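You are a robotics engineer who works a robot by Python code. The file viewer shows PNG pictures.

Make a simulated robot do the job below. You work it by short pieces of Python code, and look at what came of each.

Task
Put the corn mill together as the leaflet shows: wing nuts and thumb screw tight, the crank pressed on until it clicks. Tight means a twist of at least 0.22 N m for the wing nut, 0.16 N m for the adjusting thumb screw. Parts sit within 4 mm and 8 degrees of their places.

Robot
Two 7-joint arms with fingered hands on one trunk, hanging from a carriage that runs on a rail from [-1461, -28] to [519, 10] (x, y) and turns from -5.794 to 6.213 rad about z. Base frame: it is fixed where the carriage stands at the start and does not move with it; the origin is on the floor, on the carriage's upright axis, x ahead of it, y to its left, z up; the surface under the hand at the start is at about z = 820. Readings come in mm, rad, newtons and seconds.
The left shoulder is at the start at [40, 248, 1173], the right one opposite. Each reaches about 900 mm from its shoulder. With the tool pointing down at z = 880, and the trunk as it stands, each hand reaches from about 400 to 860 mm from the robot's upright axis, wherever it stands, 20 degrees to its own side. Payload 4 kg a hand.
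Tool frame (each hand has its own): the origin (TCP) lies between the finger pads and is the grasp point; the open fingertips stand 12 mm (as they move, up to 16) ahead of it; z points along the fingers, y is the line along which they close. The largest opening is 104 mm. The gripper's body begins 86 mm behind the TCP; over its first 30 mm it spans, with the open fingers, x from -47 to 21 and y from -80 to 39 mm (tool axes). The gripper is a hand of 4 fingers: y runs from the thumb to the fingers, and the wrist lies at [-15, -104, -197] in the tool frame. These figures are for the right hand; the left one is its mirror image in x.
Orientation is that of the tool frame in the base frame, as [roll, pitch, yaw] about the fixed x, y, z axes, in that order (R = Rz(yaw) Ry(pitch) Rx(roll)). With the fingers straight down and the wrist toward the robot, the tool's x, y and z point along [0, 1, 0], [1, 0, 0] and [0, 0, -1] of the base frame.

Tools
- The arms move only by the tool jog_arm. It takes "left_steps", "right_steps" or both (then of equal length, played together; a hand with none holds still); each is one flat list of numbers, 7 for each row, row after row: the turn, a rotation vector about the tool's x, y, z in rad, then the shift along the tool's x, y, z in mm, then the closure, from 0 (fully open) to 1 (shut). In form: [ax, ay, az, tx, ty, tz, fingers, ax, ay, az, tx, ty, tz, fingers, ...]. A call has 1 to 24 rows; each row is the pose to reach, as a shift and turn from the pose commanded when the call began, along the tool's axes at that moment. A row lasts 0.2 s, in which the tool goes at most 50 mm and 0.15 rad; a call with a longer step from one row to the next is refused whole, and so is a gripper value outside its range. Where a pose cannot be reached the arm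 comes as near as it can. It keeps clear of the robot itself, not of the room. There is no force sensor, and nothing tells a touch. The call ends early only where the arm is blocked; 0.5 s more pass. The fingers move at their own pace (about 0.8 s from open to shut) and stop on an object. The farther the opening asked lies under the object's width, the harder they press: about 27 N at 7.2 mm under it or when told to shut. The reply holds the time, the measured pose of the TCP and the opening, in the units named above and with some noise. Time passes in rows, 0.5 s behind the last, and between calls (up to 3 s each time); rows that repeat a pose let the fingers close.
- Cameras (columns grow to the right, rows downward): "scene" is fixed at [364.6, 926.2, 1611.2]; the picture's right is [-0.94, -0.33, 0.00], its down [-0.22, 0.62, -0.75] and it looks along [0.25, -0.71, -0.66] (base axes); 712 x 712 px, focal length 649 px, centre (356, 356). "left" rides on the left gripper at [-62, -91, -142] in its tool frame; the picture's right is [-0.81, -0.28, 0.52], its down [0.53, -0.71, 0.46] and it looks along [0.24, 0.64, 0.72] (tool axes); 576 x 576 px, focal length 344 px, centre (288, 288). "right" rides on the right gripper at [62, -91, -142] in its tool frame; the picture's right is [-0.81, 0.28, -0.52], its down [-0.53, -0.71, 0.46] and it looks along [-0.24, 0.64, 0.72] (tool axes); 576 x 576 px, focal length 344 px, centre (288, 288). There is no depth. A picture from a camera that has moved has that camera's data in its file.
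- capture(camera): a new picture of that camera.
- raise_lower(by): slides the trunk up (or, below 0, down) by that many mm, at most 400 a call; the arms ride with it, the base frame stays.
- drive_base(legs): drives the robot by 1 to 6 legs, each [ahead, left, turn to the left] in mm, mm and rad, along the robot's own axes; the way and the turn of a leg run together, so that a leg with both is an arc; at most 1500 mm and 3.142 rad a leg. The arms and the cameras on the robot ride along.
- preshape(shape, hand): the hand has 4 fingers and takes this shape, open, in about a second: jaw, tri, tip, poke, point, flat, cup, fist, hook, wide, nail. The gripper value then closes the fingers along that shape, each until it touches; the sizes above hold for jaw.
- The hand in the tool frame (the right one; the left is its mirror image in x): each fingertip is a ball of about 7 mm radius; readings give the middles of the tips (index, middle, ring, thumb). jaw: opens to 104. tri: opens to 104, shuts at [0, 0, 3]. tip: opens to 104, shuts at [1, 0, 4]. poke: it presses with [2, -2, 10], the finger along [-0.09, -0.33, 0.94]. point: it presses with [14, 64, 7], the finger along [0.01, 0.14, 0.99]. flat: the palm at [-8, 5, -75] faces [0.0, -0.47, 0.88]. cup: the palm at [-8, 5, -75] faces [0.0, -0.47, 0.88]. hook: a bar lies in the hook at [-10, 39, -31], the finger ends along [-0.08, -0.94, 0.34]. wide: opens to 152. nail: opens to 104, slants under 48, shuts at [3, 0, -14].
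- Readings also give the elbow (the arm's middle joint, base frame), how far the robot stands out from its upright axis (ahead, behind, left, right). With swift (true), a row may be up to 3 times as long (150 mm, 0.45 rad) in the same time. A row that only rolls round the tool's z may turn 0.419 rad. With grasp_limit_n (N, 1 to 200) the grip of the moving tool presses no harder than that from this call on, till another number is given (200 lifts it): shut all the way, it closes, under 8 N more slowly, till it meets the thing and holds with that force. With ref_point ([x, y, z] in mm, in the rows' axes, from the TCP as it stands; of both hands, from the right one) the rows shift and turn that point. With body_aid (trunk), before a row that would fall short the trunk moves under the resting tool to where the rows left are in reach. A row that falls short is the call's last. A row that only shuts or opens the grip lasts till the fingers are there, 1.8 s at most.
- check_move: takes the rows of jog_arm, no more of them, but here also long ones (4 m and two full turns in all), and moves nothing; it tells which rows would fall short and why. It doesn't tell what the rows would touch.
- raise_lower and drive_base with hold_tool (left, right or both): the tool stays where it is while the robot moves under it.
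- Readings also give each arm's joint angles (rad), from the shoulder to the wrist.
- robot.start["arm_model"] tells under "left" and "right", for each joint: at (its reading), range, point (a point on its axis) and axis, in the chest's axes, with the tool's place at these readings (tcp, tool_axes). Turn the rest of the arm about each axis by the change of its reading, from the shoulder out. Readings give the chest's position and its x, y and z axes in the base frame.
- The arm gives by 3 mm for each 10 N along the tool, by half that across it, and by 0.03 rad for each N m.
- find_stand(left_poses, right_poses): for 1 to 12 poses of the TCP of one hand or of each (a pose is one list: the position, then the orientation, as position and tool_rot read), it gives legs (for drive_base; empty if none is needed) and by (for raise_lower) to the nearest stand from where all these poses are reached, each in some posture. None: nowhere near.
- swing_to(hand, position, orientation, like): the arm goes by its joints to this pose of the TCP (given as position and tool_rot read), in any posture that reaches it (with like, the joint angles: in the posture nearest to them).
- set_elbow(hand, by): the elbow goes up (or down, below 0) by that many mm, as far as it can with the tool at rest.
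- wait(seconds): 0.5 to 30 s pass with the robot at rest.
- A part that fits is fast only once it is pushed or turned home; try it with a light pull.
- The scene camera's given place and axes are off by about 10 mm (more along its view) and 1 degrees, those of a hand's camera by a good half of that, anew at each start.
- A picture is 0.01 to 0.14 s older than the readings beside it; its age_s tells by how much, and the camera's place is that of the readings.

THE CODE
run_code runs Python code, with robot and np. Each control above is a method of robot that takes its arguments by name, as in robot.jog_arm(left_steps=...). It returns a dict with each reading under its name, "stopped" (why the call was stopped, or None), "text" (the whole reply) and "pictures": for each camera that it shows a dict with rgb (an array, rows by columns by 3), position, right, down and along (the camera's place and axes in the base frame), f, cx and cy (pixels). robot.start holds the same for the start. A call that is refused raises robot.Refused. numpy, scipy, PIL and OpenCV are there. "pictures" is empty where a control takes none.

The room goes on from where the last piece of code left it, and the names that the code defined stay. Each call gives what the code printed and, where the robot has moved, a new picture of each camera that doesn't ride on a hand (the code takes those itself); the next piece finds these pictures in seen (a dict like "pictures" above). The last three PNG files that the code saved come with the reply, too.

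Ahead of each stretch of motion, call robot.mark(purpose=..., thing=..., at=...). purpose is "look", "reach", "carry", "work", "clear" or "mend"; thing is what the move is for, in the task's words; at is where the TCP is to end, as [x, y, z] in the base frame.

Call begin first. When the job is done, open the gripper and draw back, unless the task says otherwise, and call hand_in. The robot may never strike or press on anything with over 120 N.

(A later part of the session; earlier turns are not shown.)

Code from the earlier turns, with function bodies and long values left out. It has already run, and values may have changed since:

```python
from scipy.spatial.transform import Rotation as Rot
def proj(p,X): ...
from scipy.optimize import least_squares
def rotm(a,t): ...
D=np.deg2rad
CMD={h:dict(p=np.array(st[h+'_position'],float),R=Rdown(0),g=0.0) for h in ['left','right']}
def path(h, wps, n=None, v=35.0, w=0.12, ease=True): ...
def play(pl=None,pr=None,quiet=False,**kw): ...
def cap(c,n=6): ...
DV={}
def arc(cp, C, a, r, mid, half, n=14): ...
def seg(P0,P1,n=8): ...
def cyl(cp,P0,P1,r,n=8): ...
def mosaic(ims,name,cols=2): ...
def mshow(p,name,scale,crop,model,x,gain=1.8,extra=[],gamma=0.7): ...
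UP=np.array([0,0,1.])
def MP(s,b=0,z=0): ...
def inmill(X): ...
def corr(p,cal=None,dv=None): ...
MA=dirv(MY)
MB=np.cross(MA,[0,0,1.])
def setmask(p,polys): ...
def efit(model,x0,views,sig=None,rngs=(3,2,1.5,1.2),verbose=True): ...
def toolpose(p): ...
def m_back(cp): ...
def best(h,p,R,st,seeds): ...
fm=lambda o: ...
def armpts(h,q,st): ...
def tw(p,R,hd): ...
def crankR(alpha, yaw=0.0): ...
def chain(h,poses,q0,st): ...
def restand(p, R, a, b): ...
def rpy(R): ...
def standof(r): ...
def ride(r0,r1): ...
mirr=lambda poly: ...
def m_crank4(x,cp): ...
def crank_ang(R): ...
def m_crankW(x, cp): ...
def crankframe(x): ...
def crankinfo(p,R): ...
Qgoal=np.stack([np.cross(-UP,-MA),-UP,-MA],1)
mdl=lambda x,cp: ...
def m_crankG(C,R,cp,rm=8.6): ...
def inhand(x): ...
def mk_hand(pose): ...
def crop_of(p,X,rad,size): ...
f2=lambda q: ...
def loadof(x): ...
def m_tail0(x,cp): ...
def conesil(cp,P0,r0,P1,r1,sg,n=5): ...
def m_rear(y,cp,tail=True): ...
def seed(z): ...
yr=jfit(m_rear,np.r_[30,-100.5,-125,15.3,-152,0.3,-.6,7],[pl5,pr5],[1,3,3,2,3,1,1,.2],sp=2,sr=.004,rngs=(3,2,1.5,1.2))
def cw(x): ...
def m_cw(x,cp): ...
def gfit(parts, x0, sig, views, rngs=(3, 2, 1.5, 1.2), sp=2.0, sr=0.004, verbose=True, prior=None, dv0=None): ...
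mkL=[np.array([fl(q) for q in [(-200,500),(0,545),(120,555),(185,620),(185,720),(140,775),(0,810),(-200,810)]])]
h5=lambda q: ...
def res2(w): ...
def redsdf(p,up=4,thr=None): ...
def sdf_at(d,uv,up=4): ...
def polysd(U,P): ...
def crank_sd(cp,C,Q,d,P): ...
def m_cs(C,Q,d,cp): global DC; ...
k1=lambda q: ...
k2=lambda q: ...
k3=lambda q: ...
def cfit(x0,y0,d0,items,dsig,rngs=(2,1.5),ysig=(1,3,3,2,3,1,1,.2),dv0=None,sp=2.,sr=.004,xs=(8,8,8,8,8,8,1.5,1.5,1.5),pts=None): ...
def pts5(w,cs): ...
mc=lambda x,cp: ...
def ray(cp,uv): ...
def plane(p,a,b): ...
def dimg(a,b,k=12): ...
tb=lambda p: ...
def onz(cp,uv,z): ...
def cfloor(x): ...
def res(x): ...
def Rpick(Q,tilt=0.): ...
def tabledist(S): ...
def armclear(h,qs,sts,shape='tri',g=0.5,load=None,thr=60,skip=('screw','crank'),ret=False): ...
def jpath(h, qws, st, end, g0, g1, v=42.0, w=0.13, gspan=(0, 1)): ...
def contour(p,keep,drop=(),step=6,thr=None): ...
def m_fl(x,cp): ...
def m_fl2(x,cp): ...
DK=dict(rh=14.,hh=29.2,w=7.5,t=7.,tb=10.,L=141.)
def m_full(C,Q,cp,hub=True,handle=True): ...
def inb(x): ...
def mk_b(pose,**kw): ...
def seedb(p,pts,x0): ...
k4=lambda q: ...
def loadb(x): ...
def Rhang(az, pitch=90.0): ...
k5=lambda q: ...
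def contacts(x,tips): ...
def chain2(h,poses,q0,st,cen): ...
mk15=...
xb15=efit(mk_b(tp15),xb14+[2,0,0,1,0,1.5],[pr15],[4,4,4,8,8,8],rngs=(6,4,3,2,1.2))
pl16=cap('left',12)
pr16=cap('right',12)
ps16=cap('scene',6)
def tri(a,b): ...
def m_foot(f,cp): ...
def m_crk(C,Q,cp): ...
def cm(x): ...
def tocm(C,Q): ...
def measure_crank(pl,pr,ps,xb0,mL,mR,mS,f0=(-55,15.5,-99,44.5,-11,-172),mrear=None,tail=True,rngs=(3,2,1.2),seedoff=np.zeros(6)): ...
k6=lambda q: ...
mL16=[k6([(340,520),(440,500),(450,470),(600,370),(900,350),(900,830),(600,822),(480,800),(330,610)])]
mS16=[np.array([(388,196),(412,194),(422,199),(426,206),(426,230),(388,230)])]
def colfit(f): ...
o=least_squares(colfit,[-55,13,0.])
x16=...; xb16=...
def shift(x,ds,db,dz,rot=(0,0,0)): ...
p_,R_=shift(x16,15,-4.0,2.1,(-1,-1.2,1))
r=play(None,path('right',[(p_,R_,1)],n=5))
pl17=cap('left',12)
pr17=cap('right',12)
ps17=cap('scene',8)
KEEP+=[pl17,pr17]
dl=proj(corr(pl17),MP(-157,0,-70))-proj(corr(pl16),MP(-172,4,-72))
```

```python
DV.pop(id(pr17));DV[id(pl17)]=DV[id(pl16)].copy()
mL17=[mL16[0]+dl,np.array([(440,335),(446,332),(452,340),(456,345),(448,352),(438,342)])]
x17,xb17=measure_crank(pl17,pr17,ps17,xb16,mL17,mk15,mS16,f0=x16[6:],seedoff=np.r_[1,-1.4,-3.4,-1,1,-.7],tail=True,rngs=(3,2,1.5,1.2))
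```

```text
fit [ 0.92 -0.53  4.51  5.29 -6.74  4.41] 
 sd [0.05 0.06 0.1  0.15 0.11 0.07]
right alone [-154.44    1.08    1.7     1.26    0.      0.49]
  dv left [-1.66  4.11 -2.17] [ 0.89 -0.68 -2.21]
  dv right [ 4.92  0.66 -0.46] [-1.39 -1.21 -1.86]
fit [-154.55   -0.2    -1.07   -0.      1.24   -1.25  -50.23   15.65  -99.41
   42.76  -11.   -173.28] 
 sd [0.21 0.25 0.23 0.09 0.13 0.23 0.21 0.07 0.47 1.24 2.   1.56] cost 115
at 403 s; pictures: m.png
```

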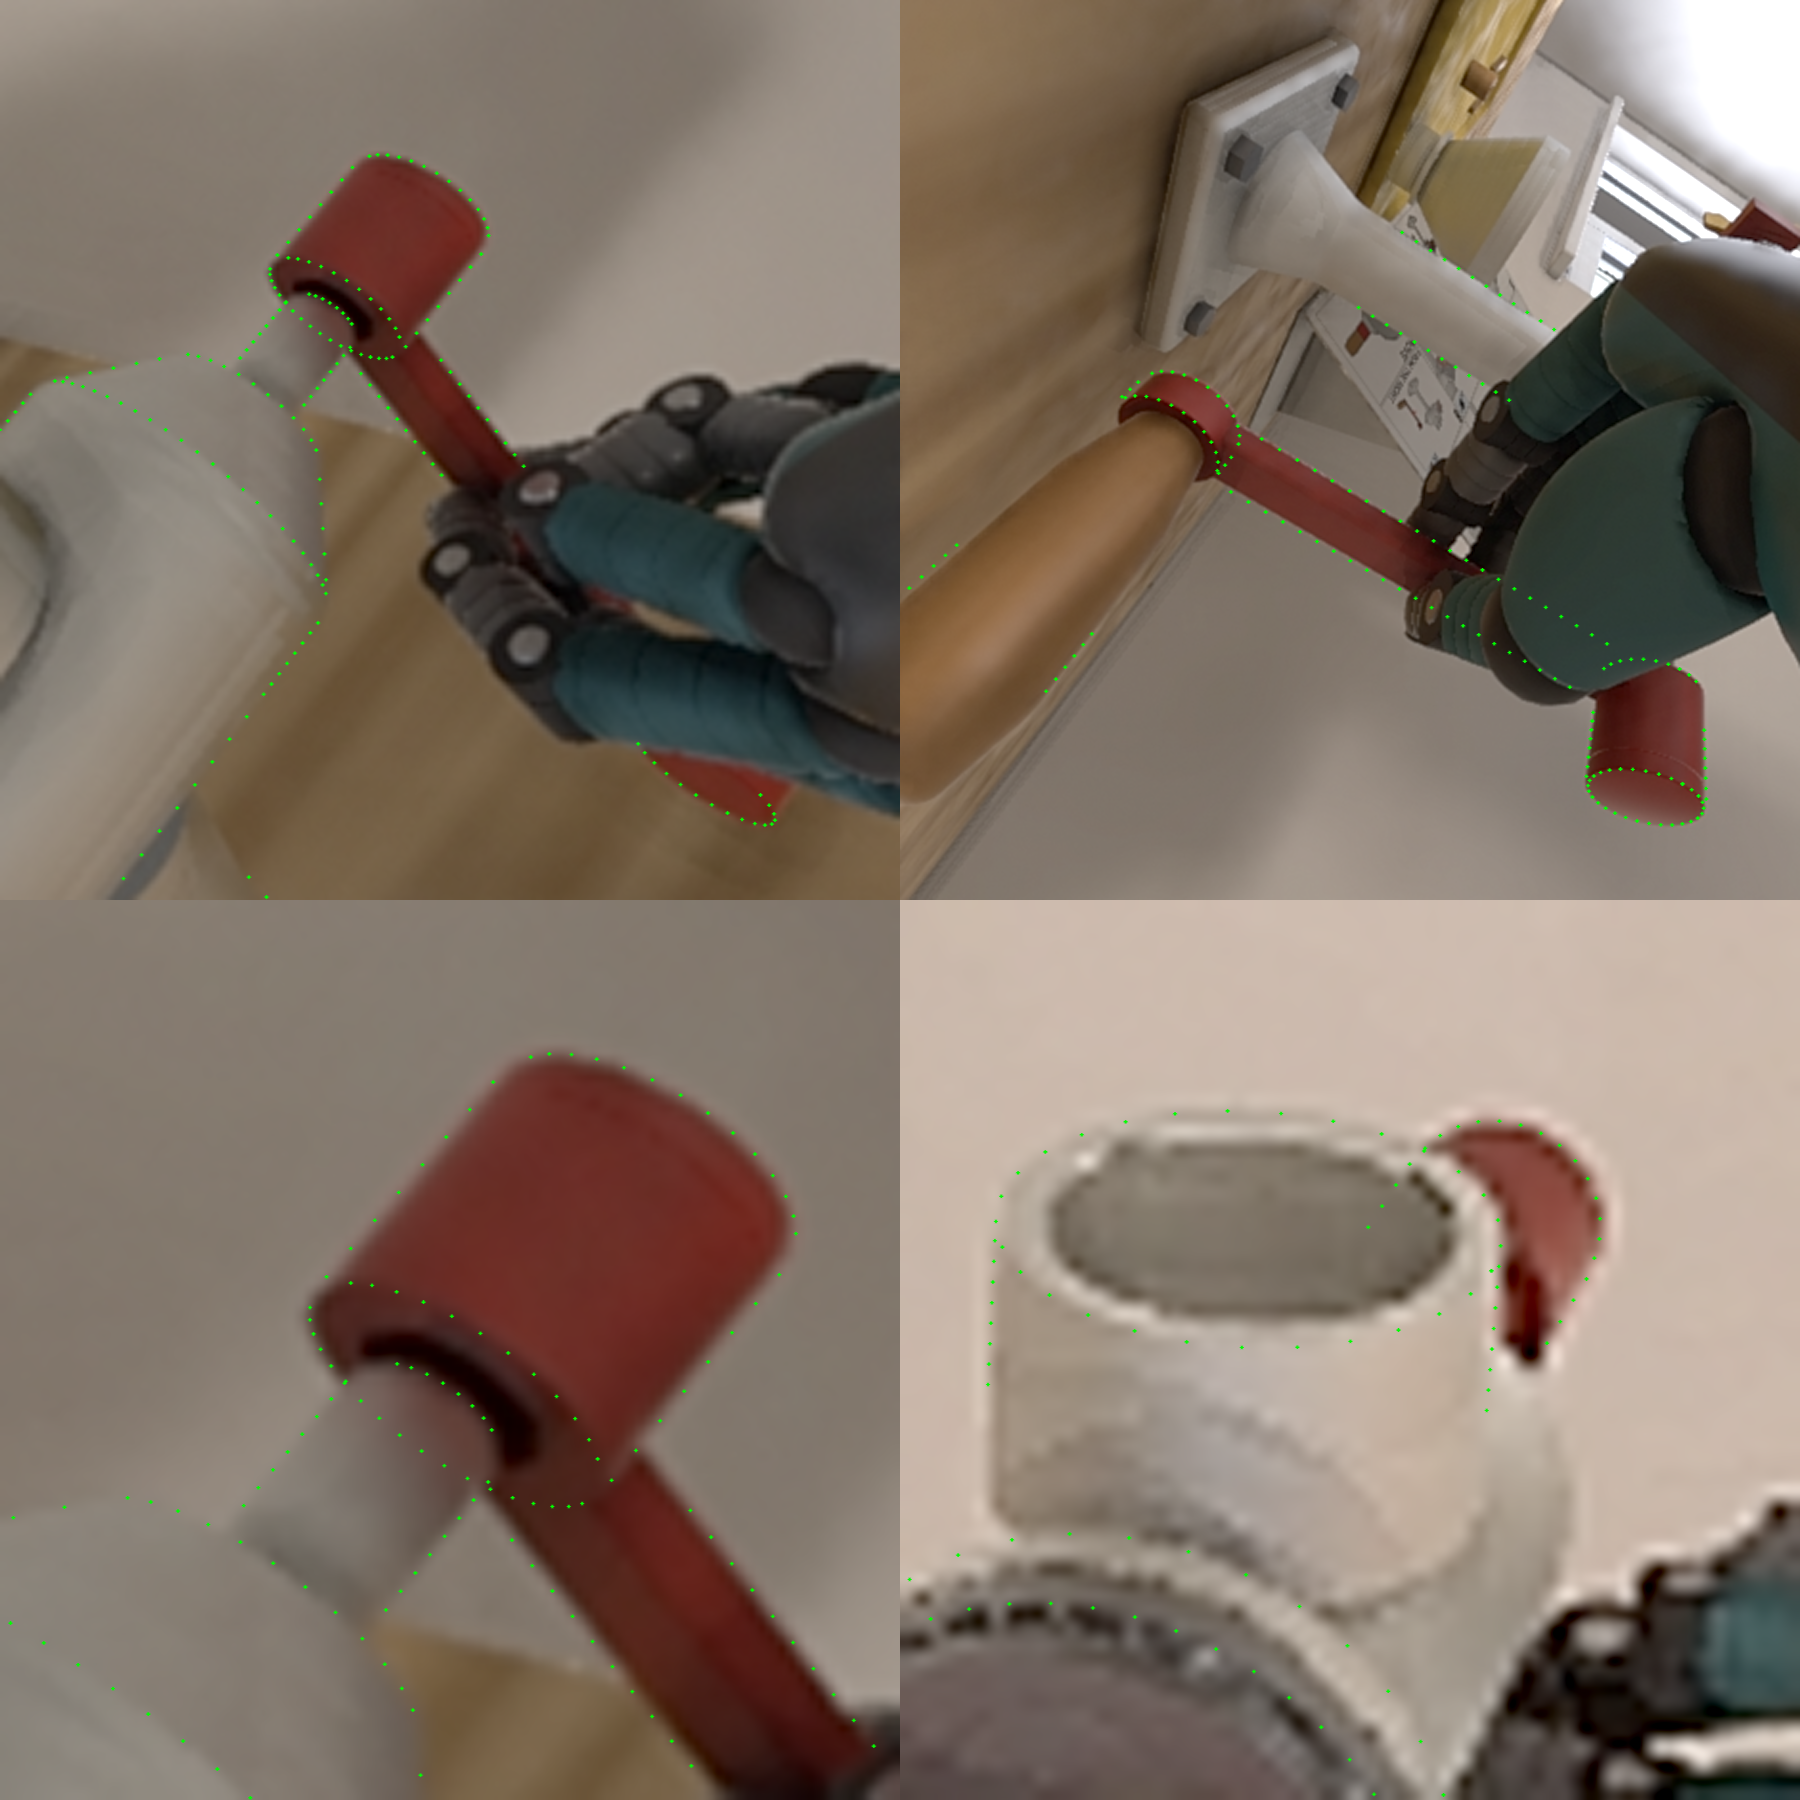

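```python
robot.mark(purpose='work',thing='crank',at=[float(v) for v in CMD['right']['p']+MA*27])
p_,R_=shift(x17,15,0,.4)
r=play(None,path('right',[(p_,R_,1)],n=7));print(r['right_fingertips'])
cap('left',2);cap('right',2);pl18=cap('left',10);pr18=cap('right',10);ps18=cap('scene',6)
def view3(pl,pr,x,name='m.png'):
    mm=lambda x,cp:m_crk(*cm(x),cp)
    mosaic([mshow(pl,None,900/200,(376,266,576,466),mm,x,1.8),mshow(pr,None,900/470,(0,60,470,530),mk_b(toolpose(pr)),xb17,1.5),mshow(pl,None,900/90,(405,285,495,375),None,x,2.2)],name)
DV[id(pl18)]=DV[id(pl17)].copy();KEEP.append(pl18)
view3(pl18,pr18,x17+np.r_[15,0,.4,np.zeros(9)])
```

```text
right t 404.8 pos [ 642.8 -199.3  939.8] d [ 2.66 -0.62  0.2 ] drot(deg) [ 0.01  0.27 -0.13] gap 1.0 q [ 0.04  1.08 -0.74  1.84 -2.43 -0.31  1.72]
[[8.1, 7.2, 5.6], [-11.0, 6.7, 4.3], [-25.4, -3.9, -66.3], [-0.6, -9.9, 3.5]]
at 405 s; pictures: scene, m.png
```

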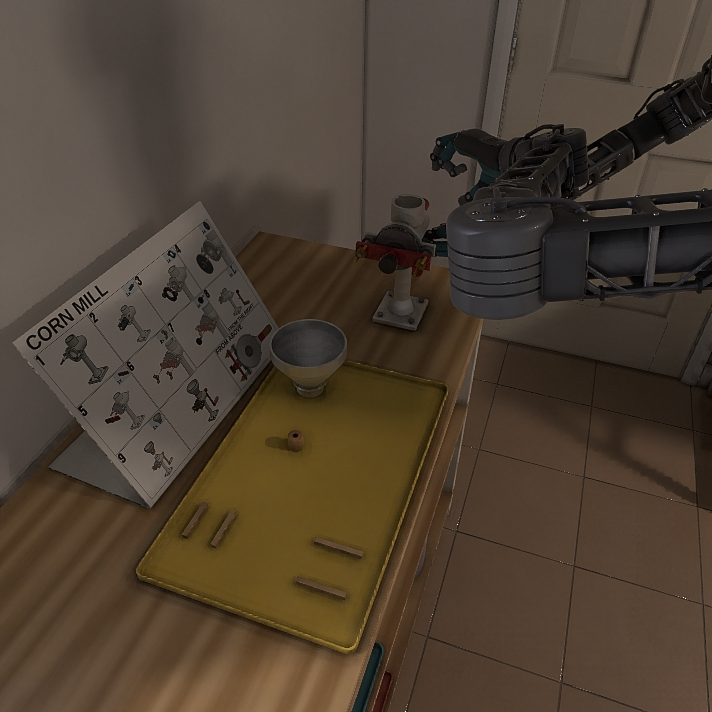

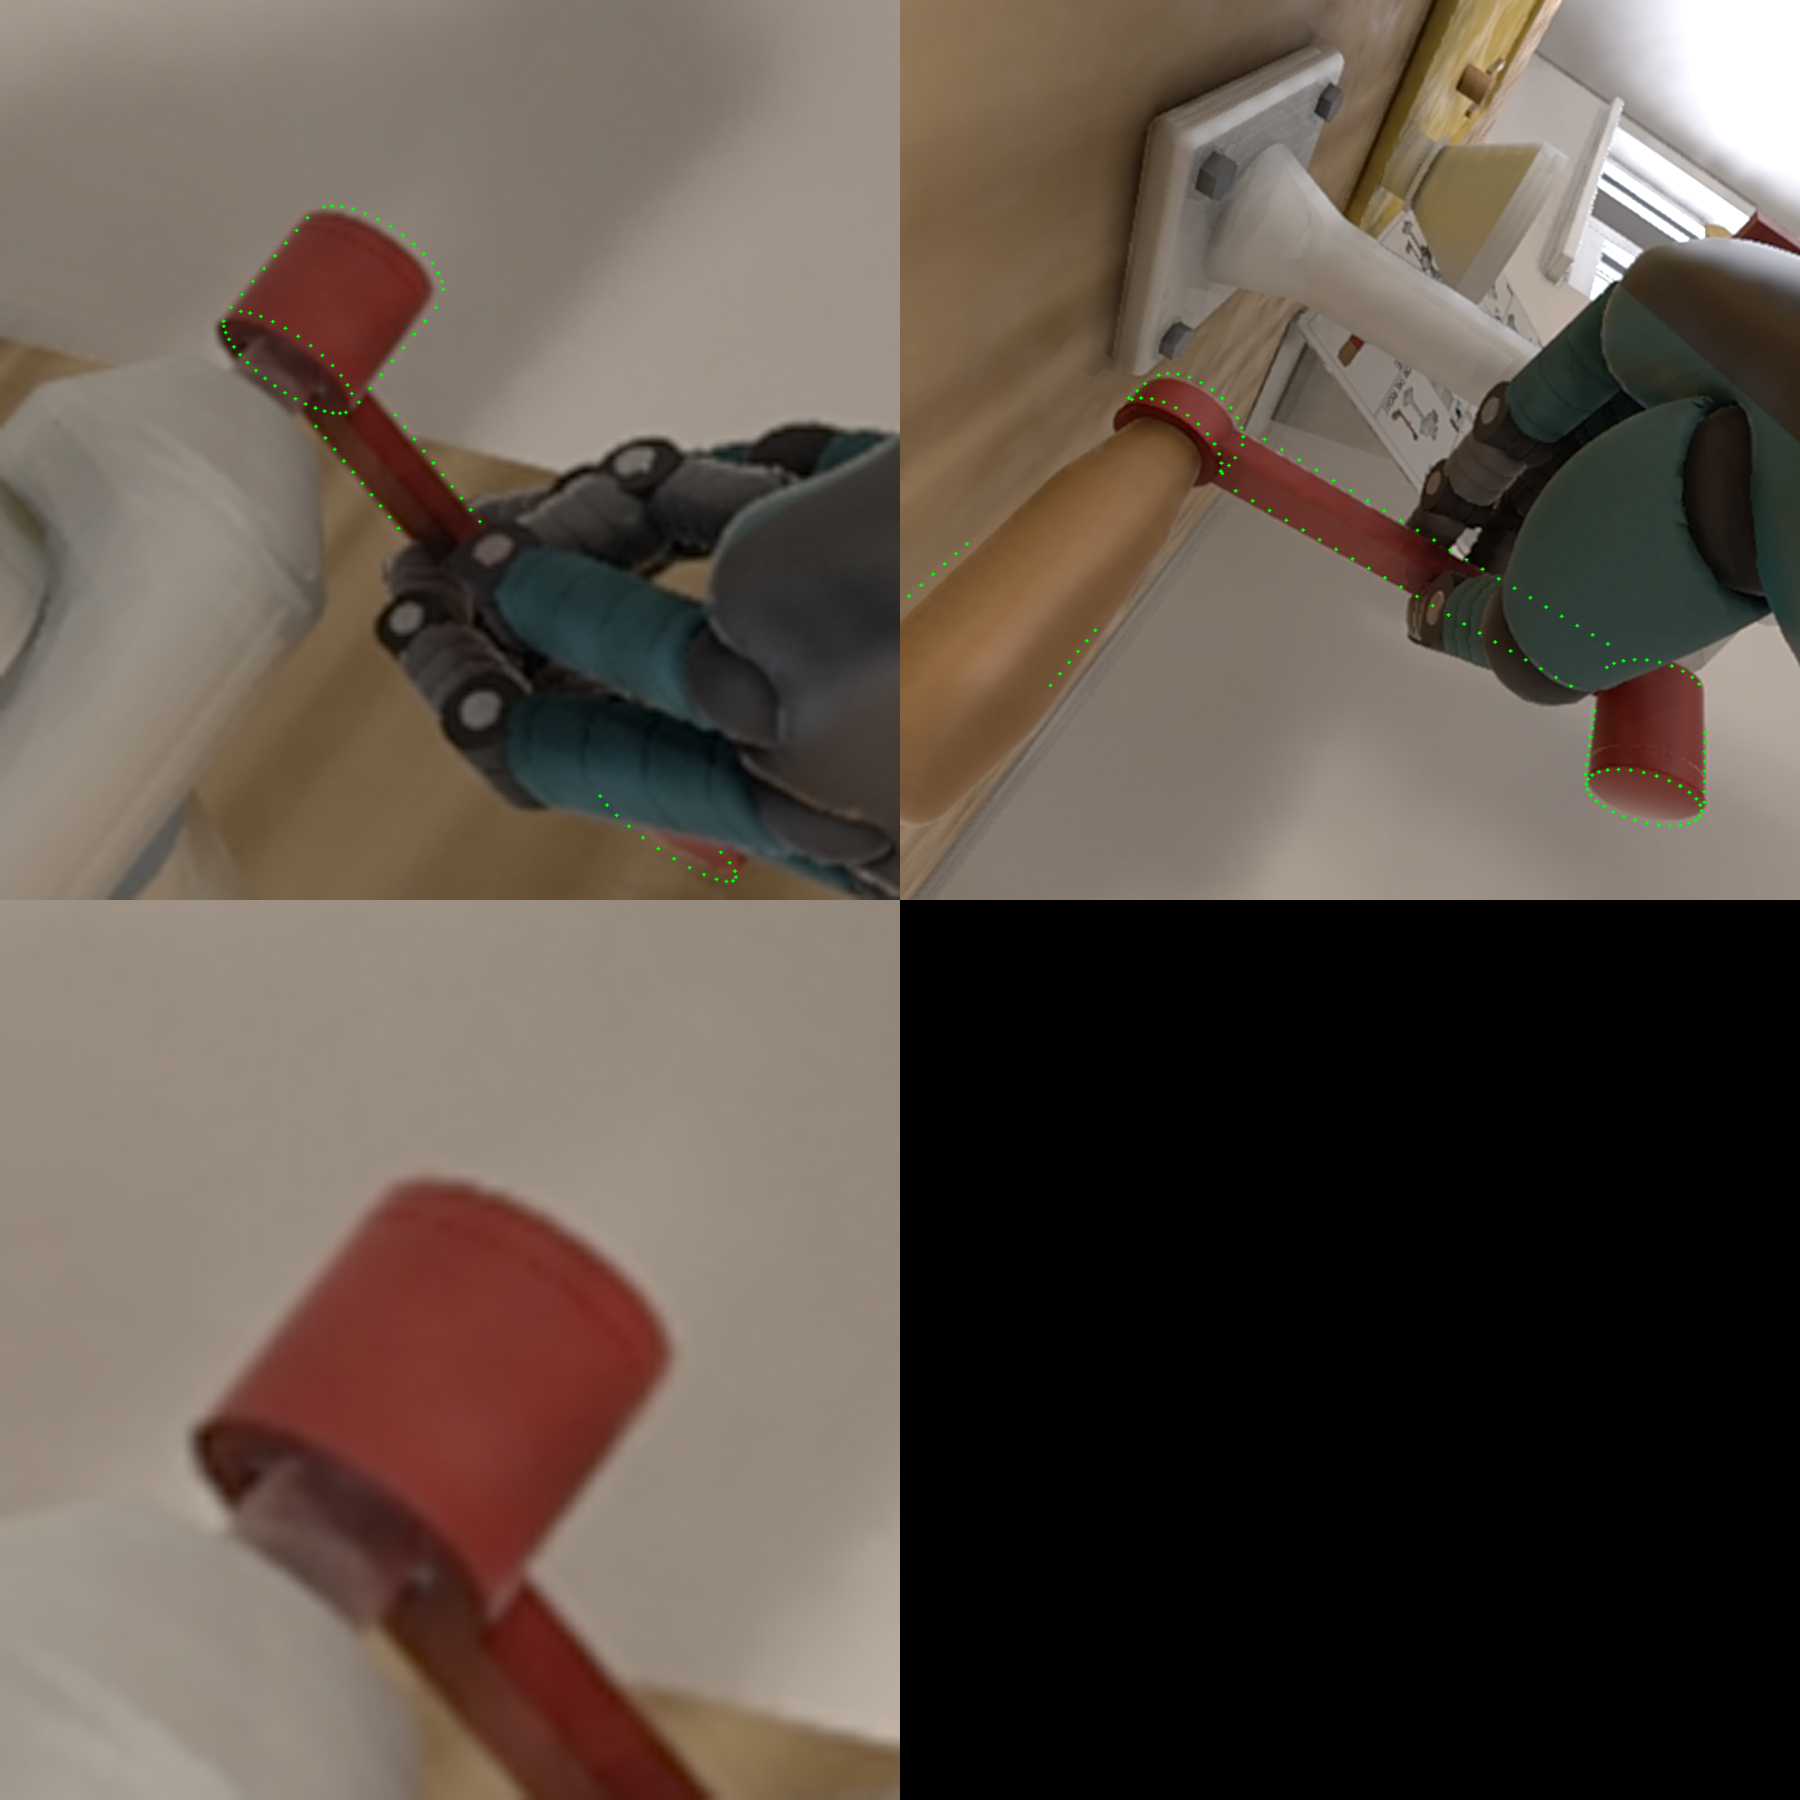

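```python
p_,R_=shift(x17,13,0,0)
r=play(None,path('right',[(p_,R_,1)],n=7));print(r['right_fingertips'])
cap('left',2);cap('right',2);pl19=cap('left',10);pr19=cap('right',10);ps19=cap('scene',6)
def m_hub(x,cp):
    C,Q=cm(x);u,v,n=Q.T;rh,hh=DK['rh'],DK['hh']
    return cyl(cp,C+n*4,C+n*(hh-2),rh,8)+[arc(cp,C+n*hh,n,rh-.4,0,75,18)]+m_crk(C,Q,cp)[5:7]
hubmask=[np.array([(425,338),(445,325),(470,350),(452,364)])]
def hubfit(pl,s0,dv=None):
    DV[id(pl)]=(DV[id(pl17)] if dv is None else dv).copy();KEEP.append(pl);best=None
    parts=[(m_hub,{id(pl):[]}),(lambda x,cp:m_rear(yr,cp,False),{id(pl):mkL+hubmask})]
    x=gfit(parts,[s0,-.1,-.7,0,1,0],[5,.4,.4,3,3,3],[pl],rngs=(4,3,2,1.2),sp=1.,sr=.002,dv0={'left':DV[id(pl)].copy()})
    return x
x19=hubfit(pl19,-129)
mosaic([mshow(pl19,None,900/200,(376,266,576,466),m_hub,x19,1.8),mshow(pr19,None,900/470,(0,60,470,530),mk_b(toolpose(pr19)),xb17,1.5),mshow(pl19,None,900/90,(405,295,495,385),None,None,2.2),mshow(pl19,None,900/90,(405,295,495,385),lambda x,cp:m_hub(x,cp)+m_rear(yr,cp,False),x19,2.2)],'m.png')
```

```text
right t 406.5 pos [ 643.1 -188.5  938.9] d [ 3.19 -2.82 -0.7 ] drot(deg) [ 0.08  0.05 -0.3 ] gap 0.1 q [ 0.03  1.04 -0.72  1.85 -2.42 -0.28  1.69]
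[[8.2, 7.4, 4.3], [-8.5, 6.1, 3.1], [-25.4, -3.9, -66.3], [-0.6, -9.9, 3.5]]
  dv left [-1.64  3.09 -1.77] [ 0.95 -1.49 -1.13]
fit [-127.65    0.04   -1.     -1.58    0.68   -2.24] 
 sd [0.27 0.34 0.3  0.81 1.89 0.89] cost 49
at 407 s; pictures: scene, m.png
```

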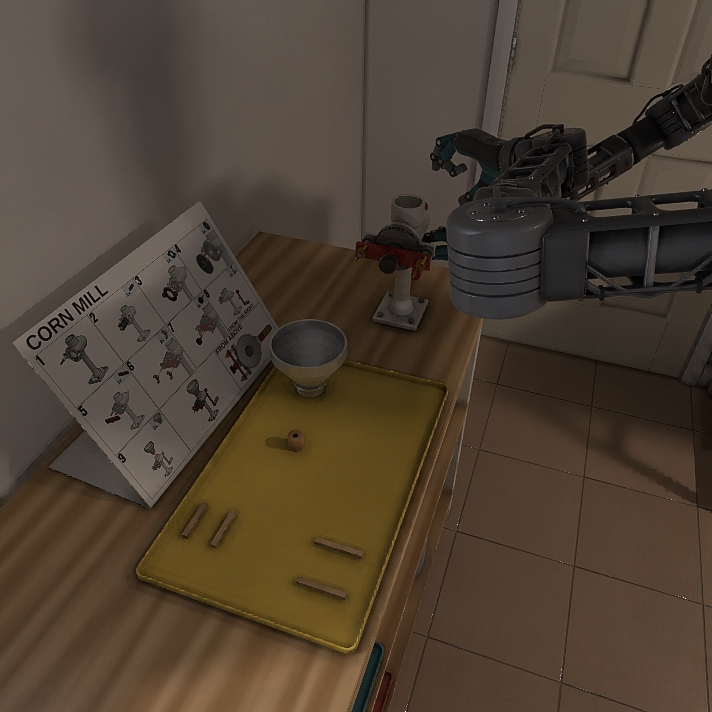

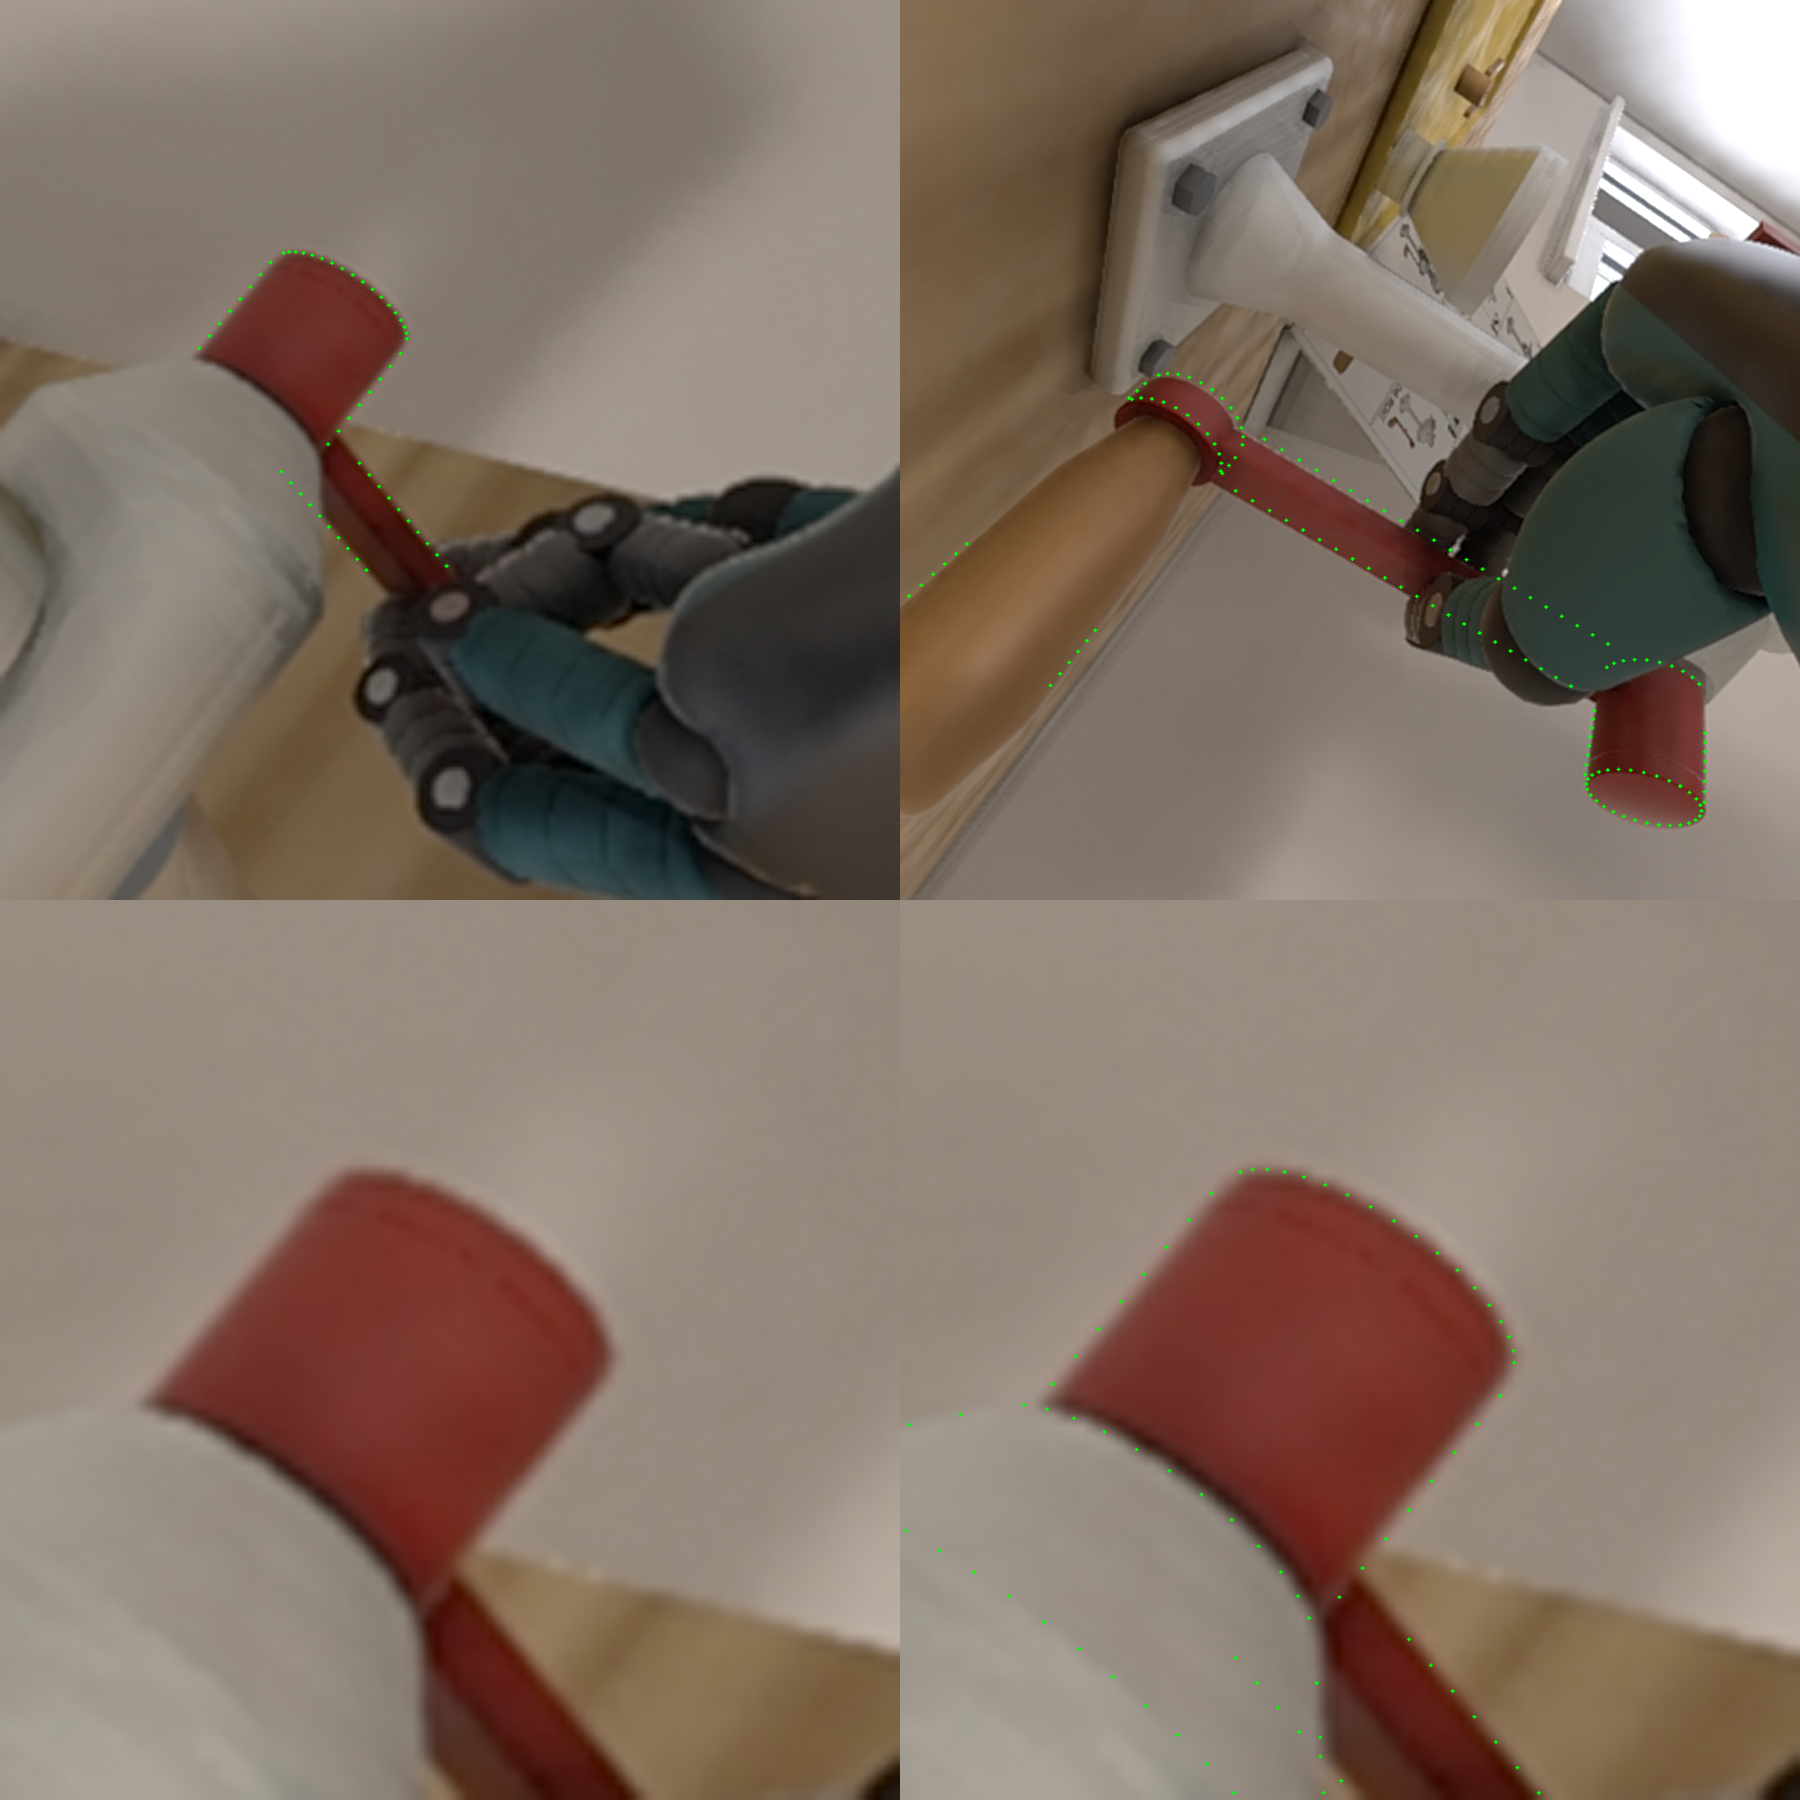

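```python
pre19=(CMD['right']['p'].copy(),CMD['right']['R'].copy())
R_=rotm(MB,D(-2.5))@pre19[1]
r=play(None,path('right',[(pre19[0]+MA*5.5,R_,1)],n=5));print(r['right_fingertips'])
cap('left',2);cap('right',2);pl20=cap('left',10);pr20=cap('right',10)
x20=hubfit(pl20,-127)
mosaic([mshow(pl20,None,900/200,(376,266,576,466),m_hub,x20,1.8),mshow(pr20,None,900/470,(0,60,470,530),mk_b(toolpose(pr20)),xb17,1.5),mshow(pl20,None,900/90,(405,295,495,385),None,None,2.2),mshow(pl20,None,900/90,(405,295,495,385),m_hub,x19,2.2)],'m.png')
```

```text
right t 407.9 pos [ 642.9 -185.   938.2] d [ 3.09 -4.82 -1.4 ] drot(deg) [-0.    0.11 -0.22] gap 0.4 q [ 0.02  1.04 -0.7   1.87 -2.42 -0.23  1.65]
[[7.9, 6.1, 3.4], [-9.6, 5.4, 3.1], [-25.4, -3.9, -66.3], [-0.3, -10.6, 2.8]]
  dv left [-2.77  2.97 -1.93] [ 0.01 -0.91 -1.42]
fit [-126.63    0.05   -0.97   -1.74    1.06   -2.19] 
 sd [0.26 0.34 0.29 0.79 1.89 0.87] cost 47
at 408 s; pictures: scene, m.png
```

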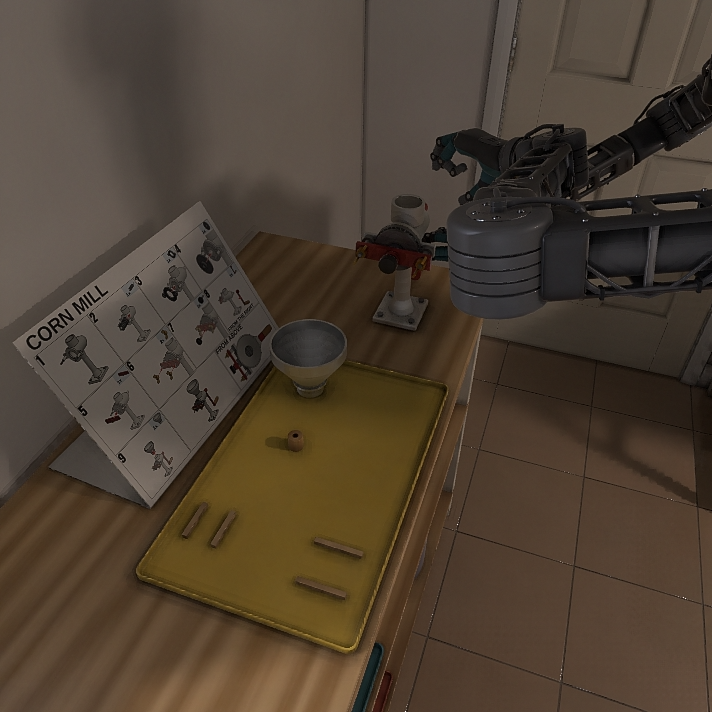

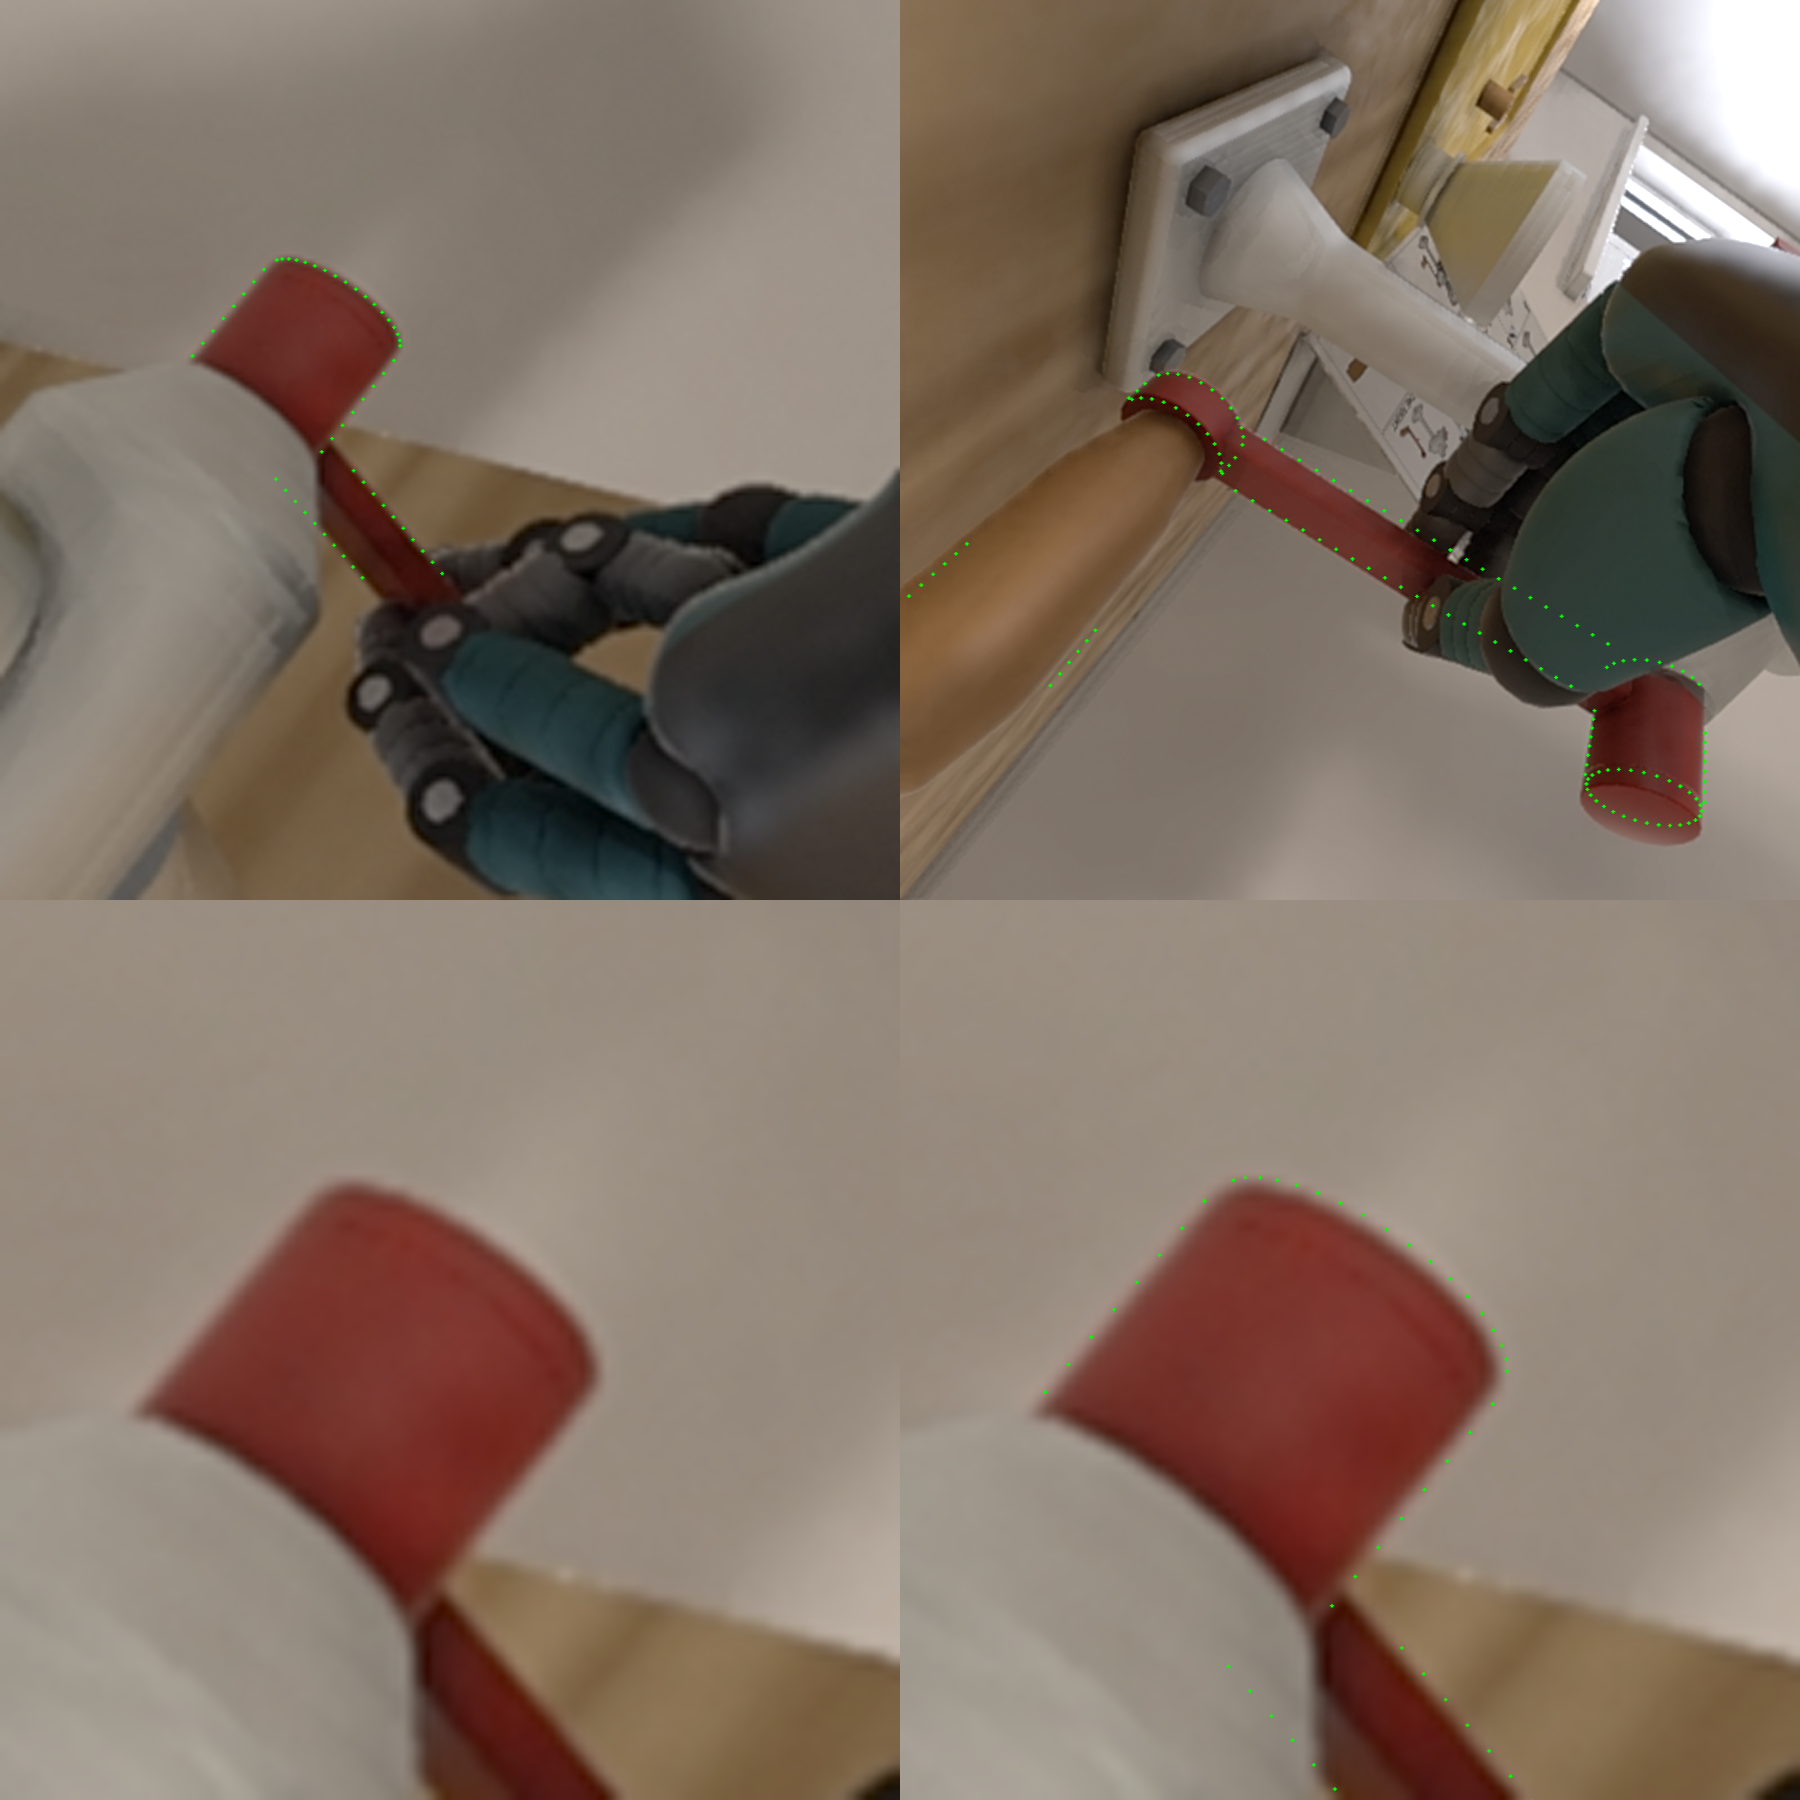

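```python
r=play(None,path('right',[(pre19[0]-MA*5.5,rotm(MB,D(1.))@pre19[1],1)],n=6));print(r['right_fingertips'])
cap('left',2);cap('right',2);pl21=cap('left',10);pr21=cap('right',10)
x21=hubfit(pl21,-128)
mosaic([mshow(pl21,None,900/200,(376,266,576,466),m_hub,x21,1.8),mshow(pr21,None,900/470,(0,60,470,530),mk_b(toolpose(pr21)),xb17,1.5),mshow(pl21,None,900/90,(405,295,495,385),None,None,2.2),mshow(pl21,None,900/90,(405,295,495,385),m_hub,x20,2.2)],'m.png')
```

```text
right t 409.4 pos [ 641.2 -189.5  938.8] d [ 1.19  1.68 -0.8 ] drot(deg) [0.42 0.17 0.08] gap 1.0 q [ 0.05  1.06 -0.76  1.84 -2.42 -0.32  1.71]
[[7.8, 7.1, 5.4], [-10.7, 7.6, 4.0], [-25.4, -3.9, -66.3], [-0.6, -10.1, 3.4]]
  dv left [-2.55  3.19 -1.54] [ 0.24 -0.89 -2.08]
fit [-127.97    0.07   -0.96   -2.15    0.69   -2.37] 
 sd [0.27 0.34 0.3  0.81 1.92 0.88] cost 42
at 409 s; pictures: scene, m.png
```

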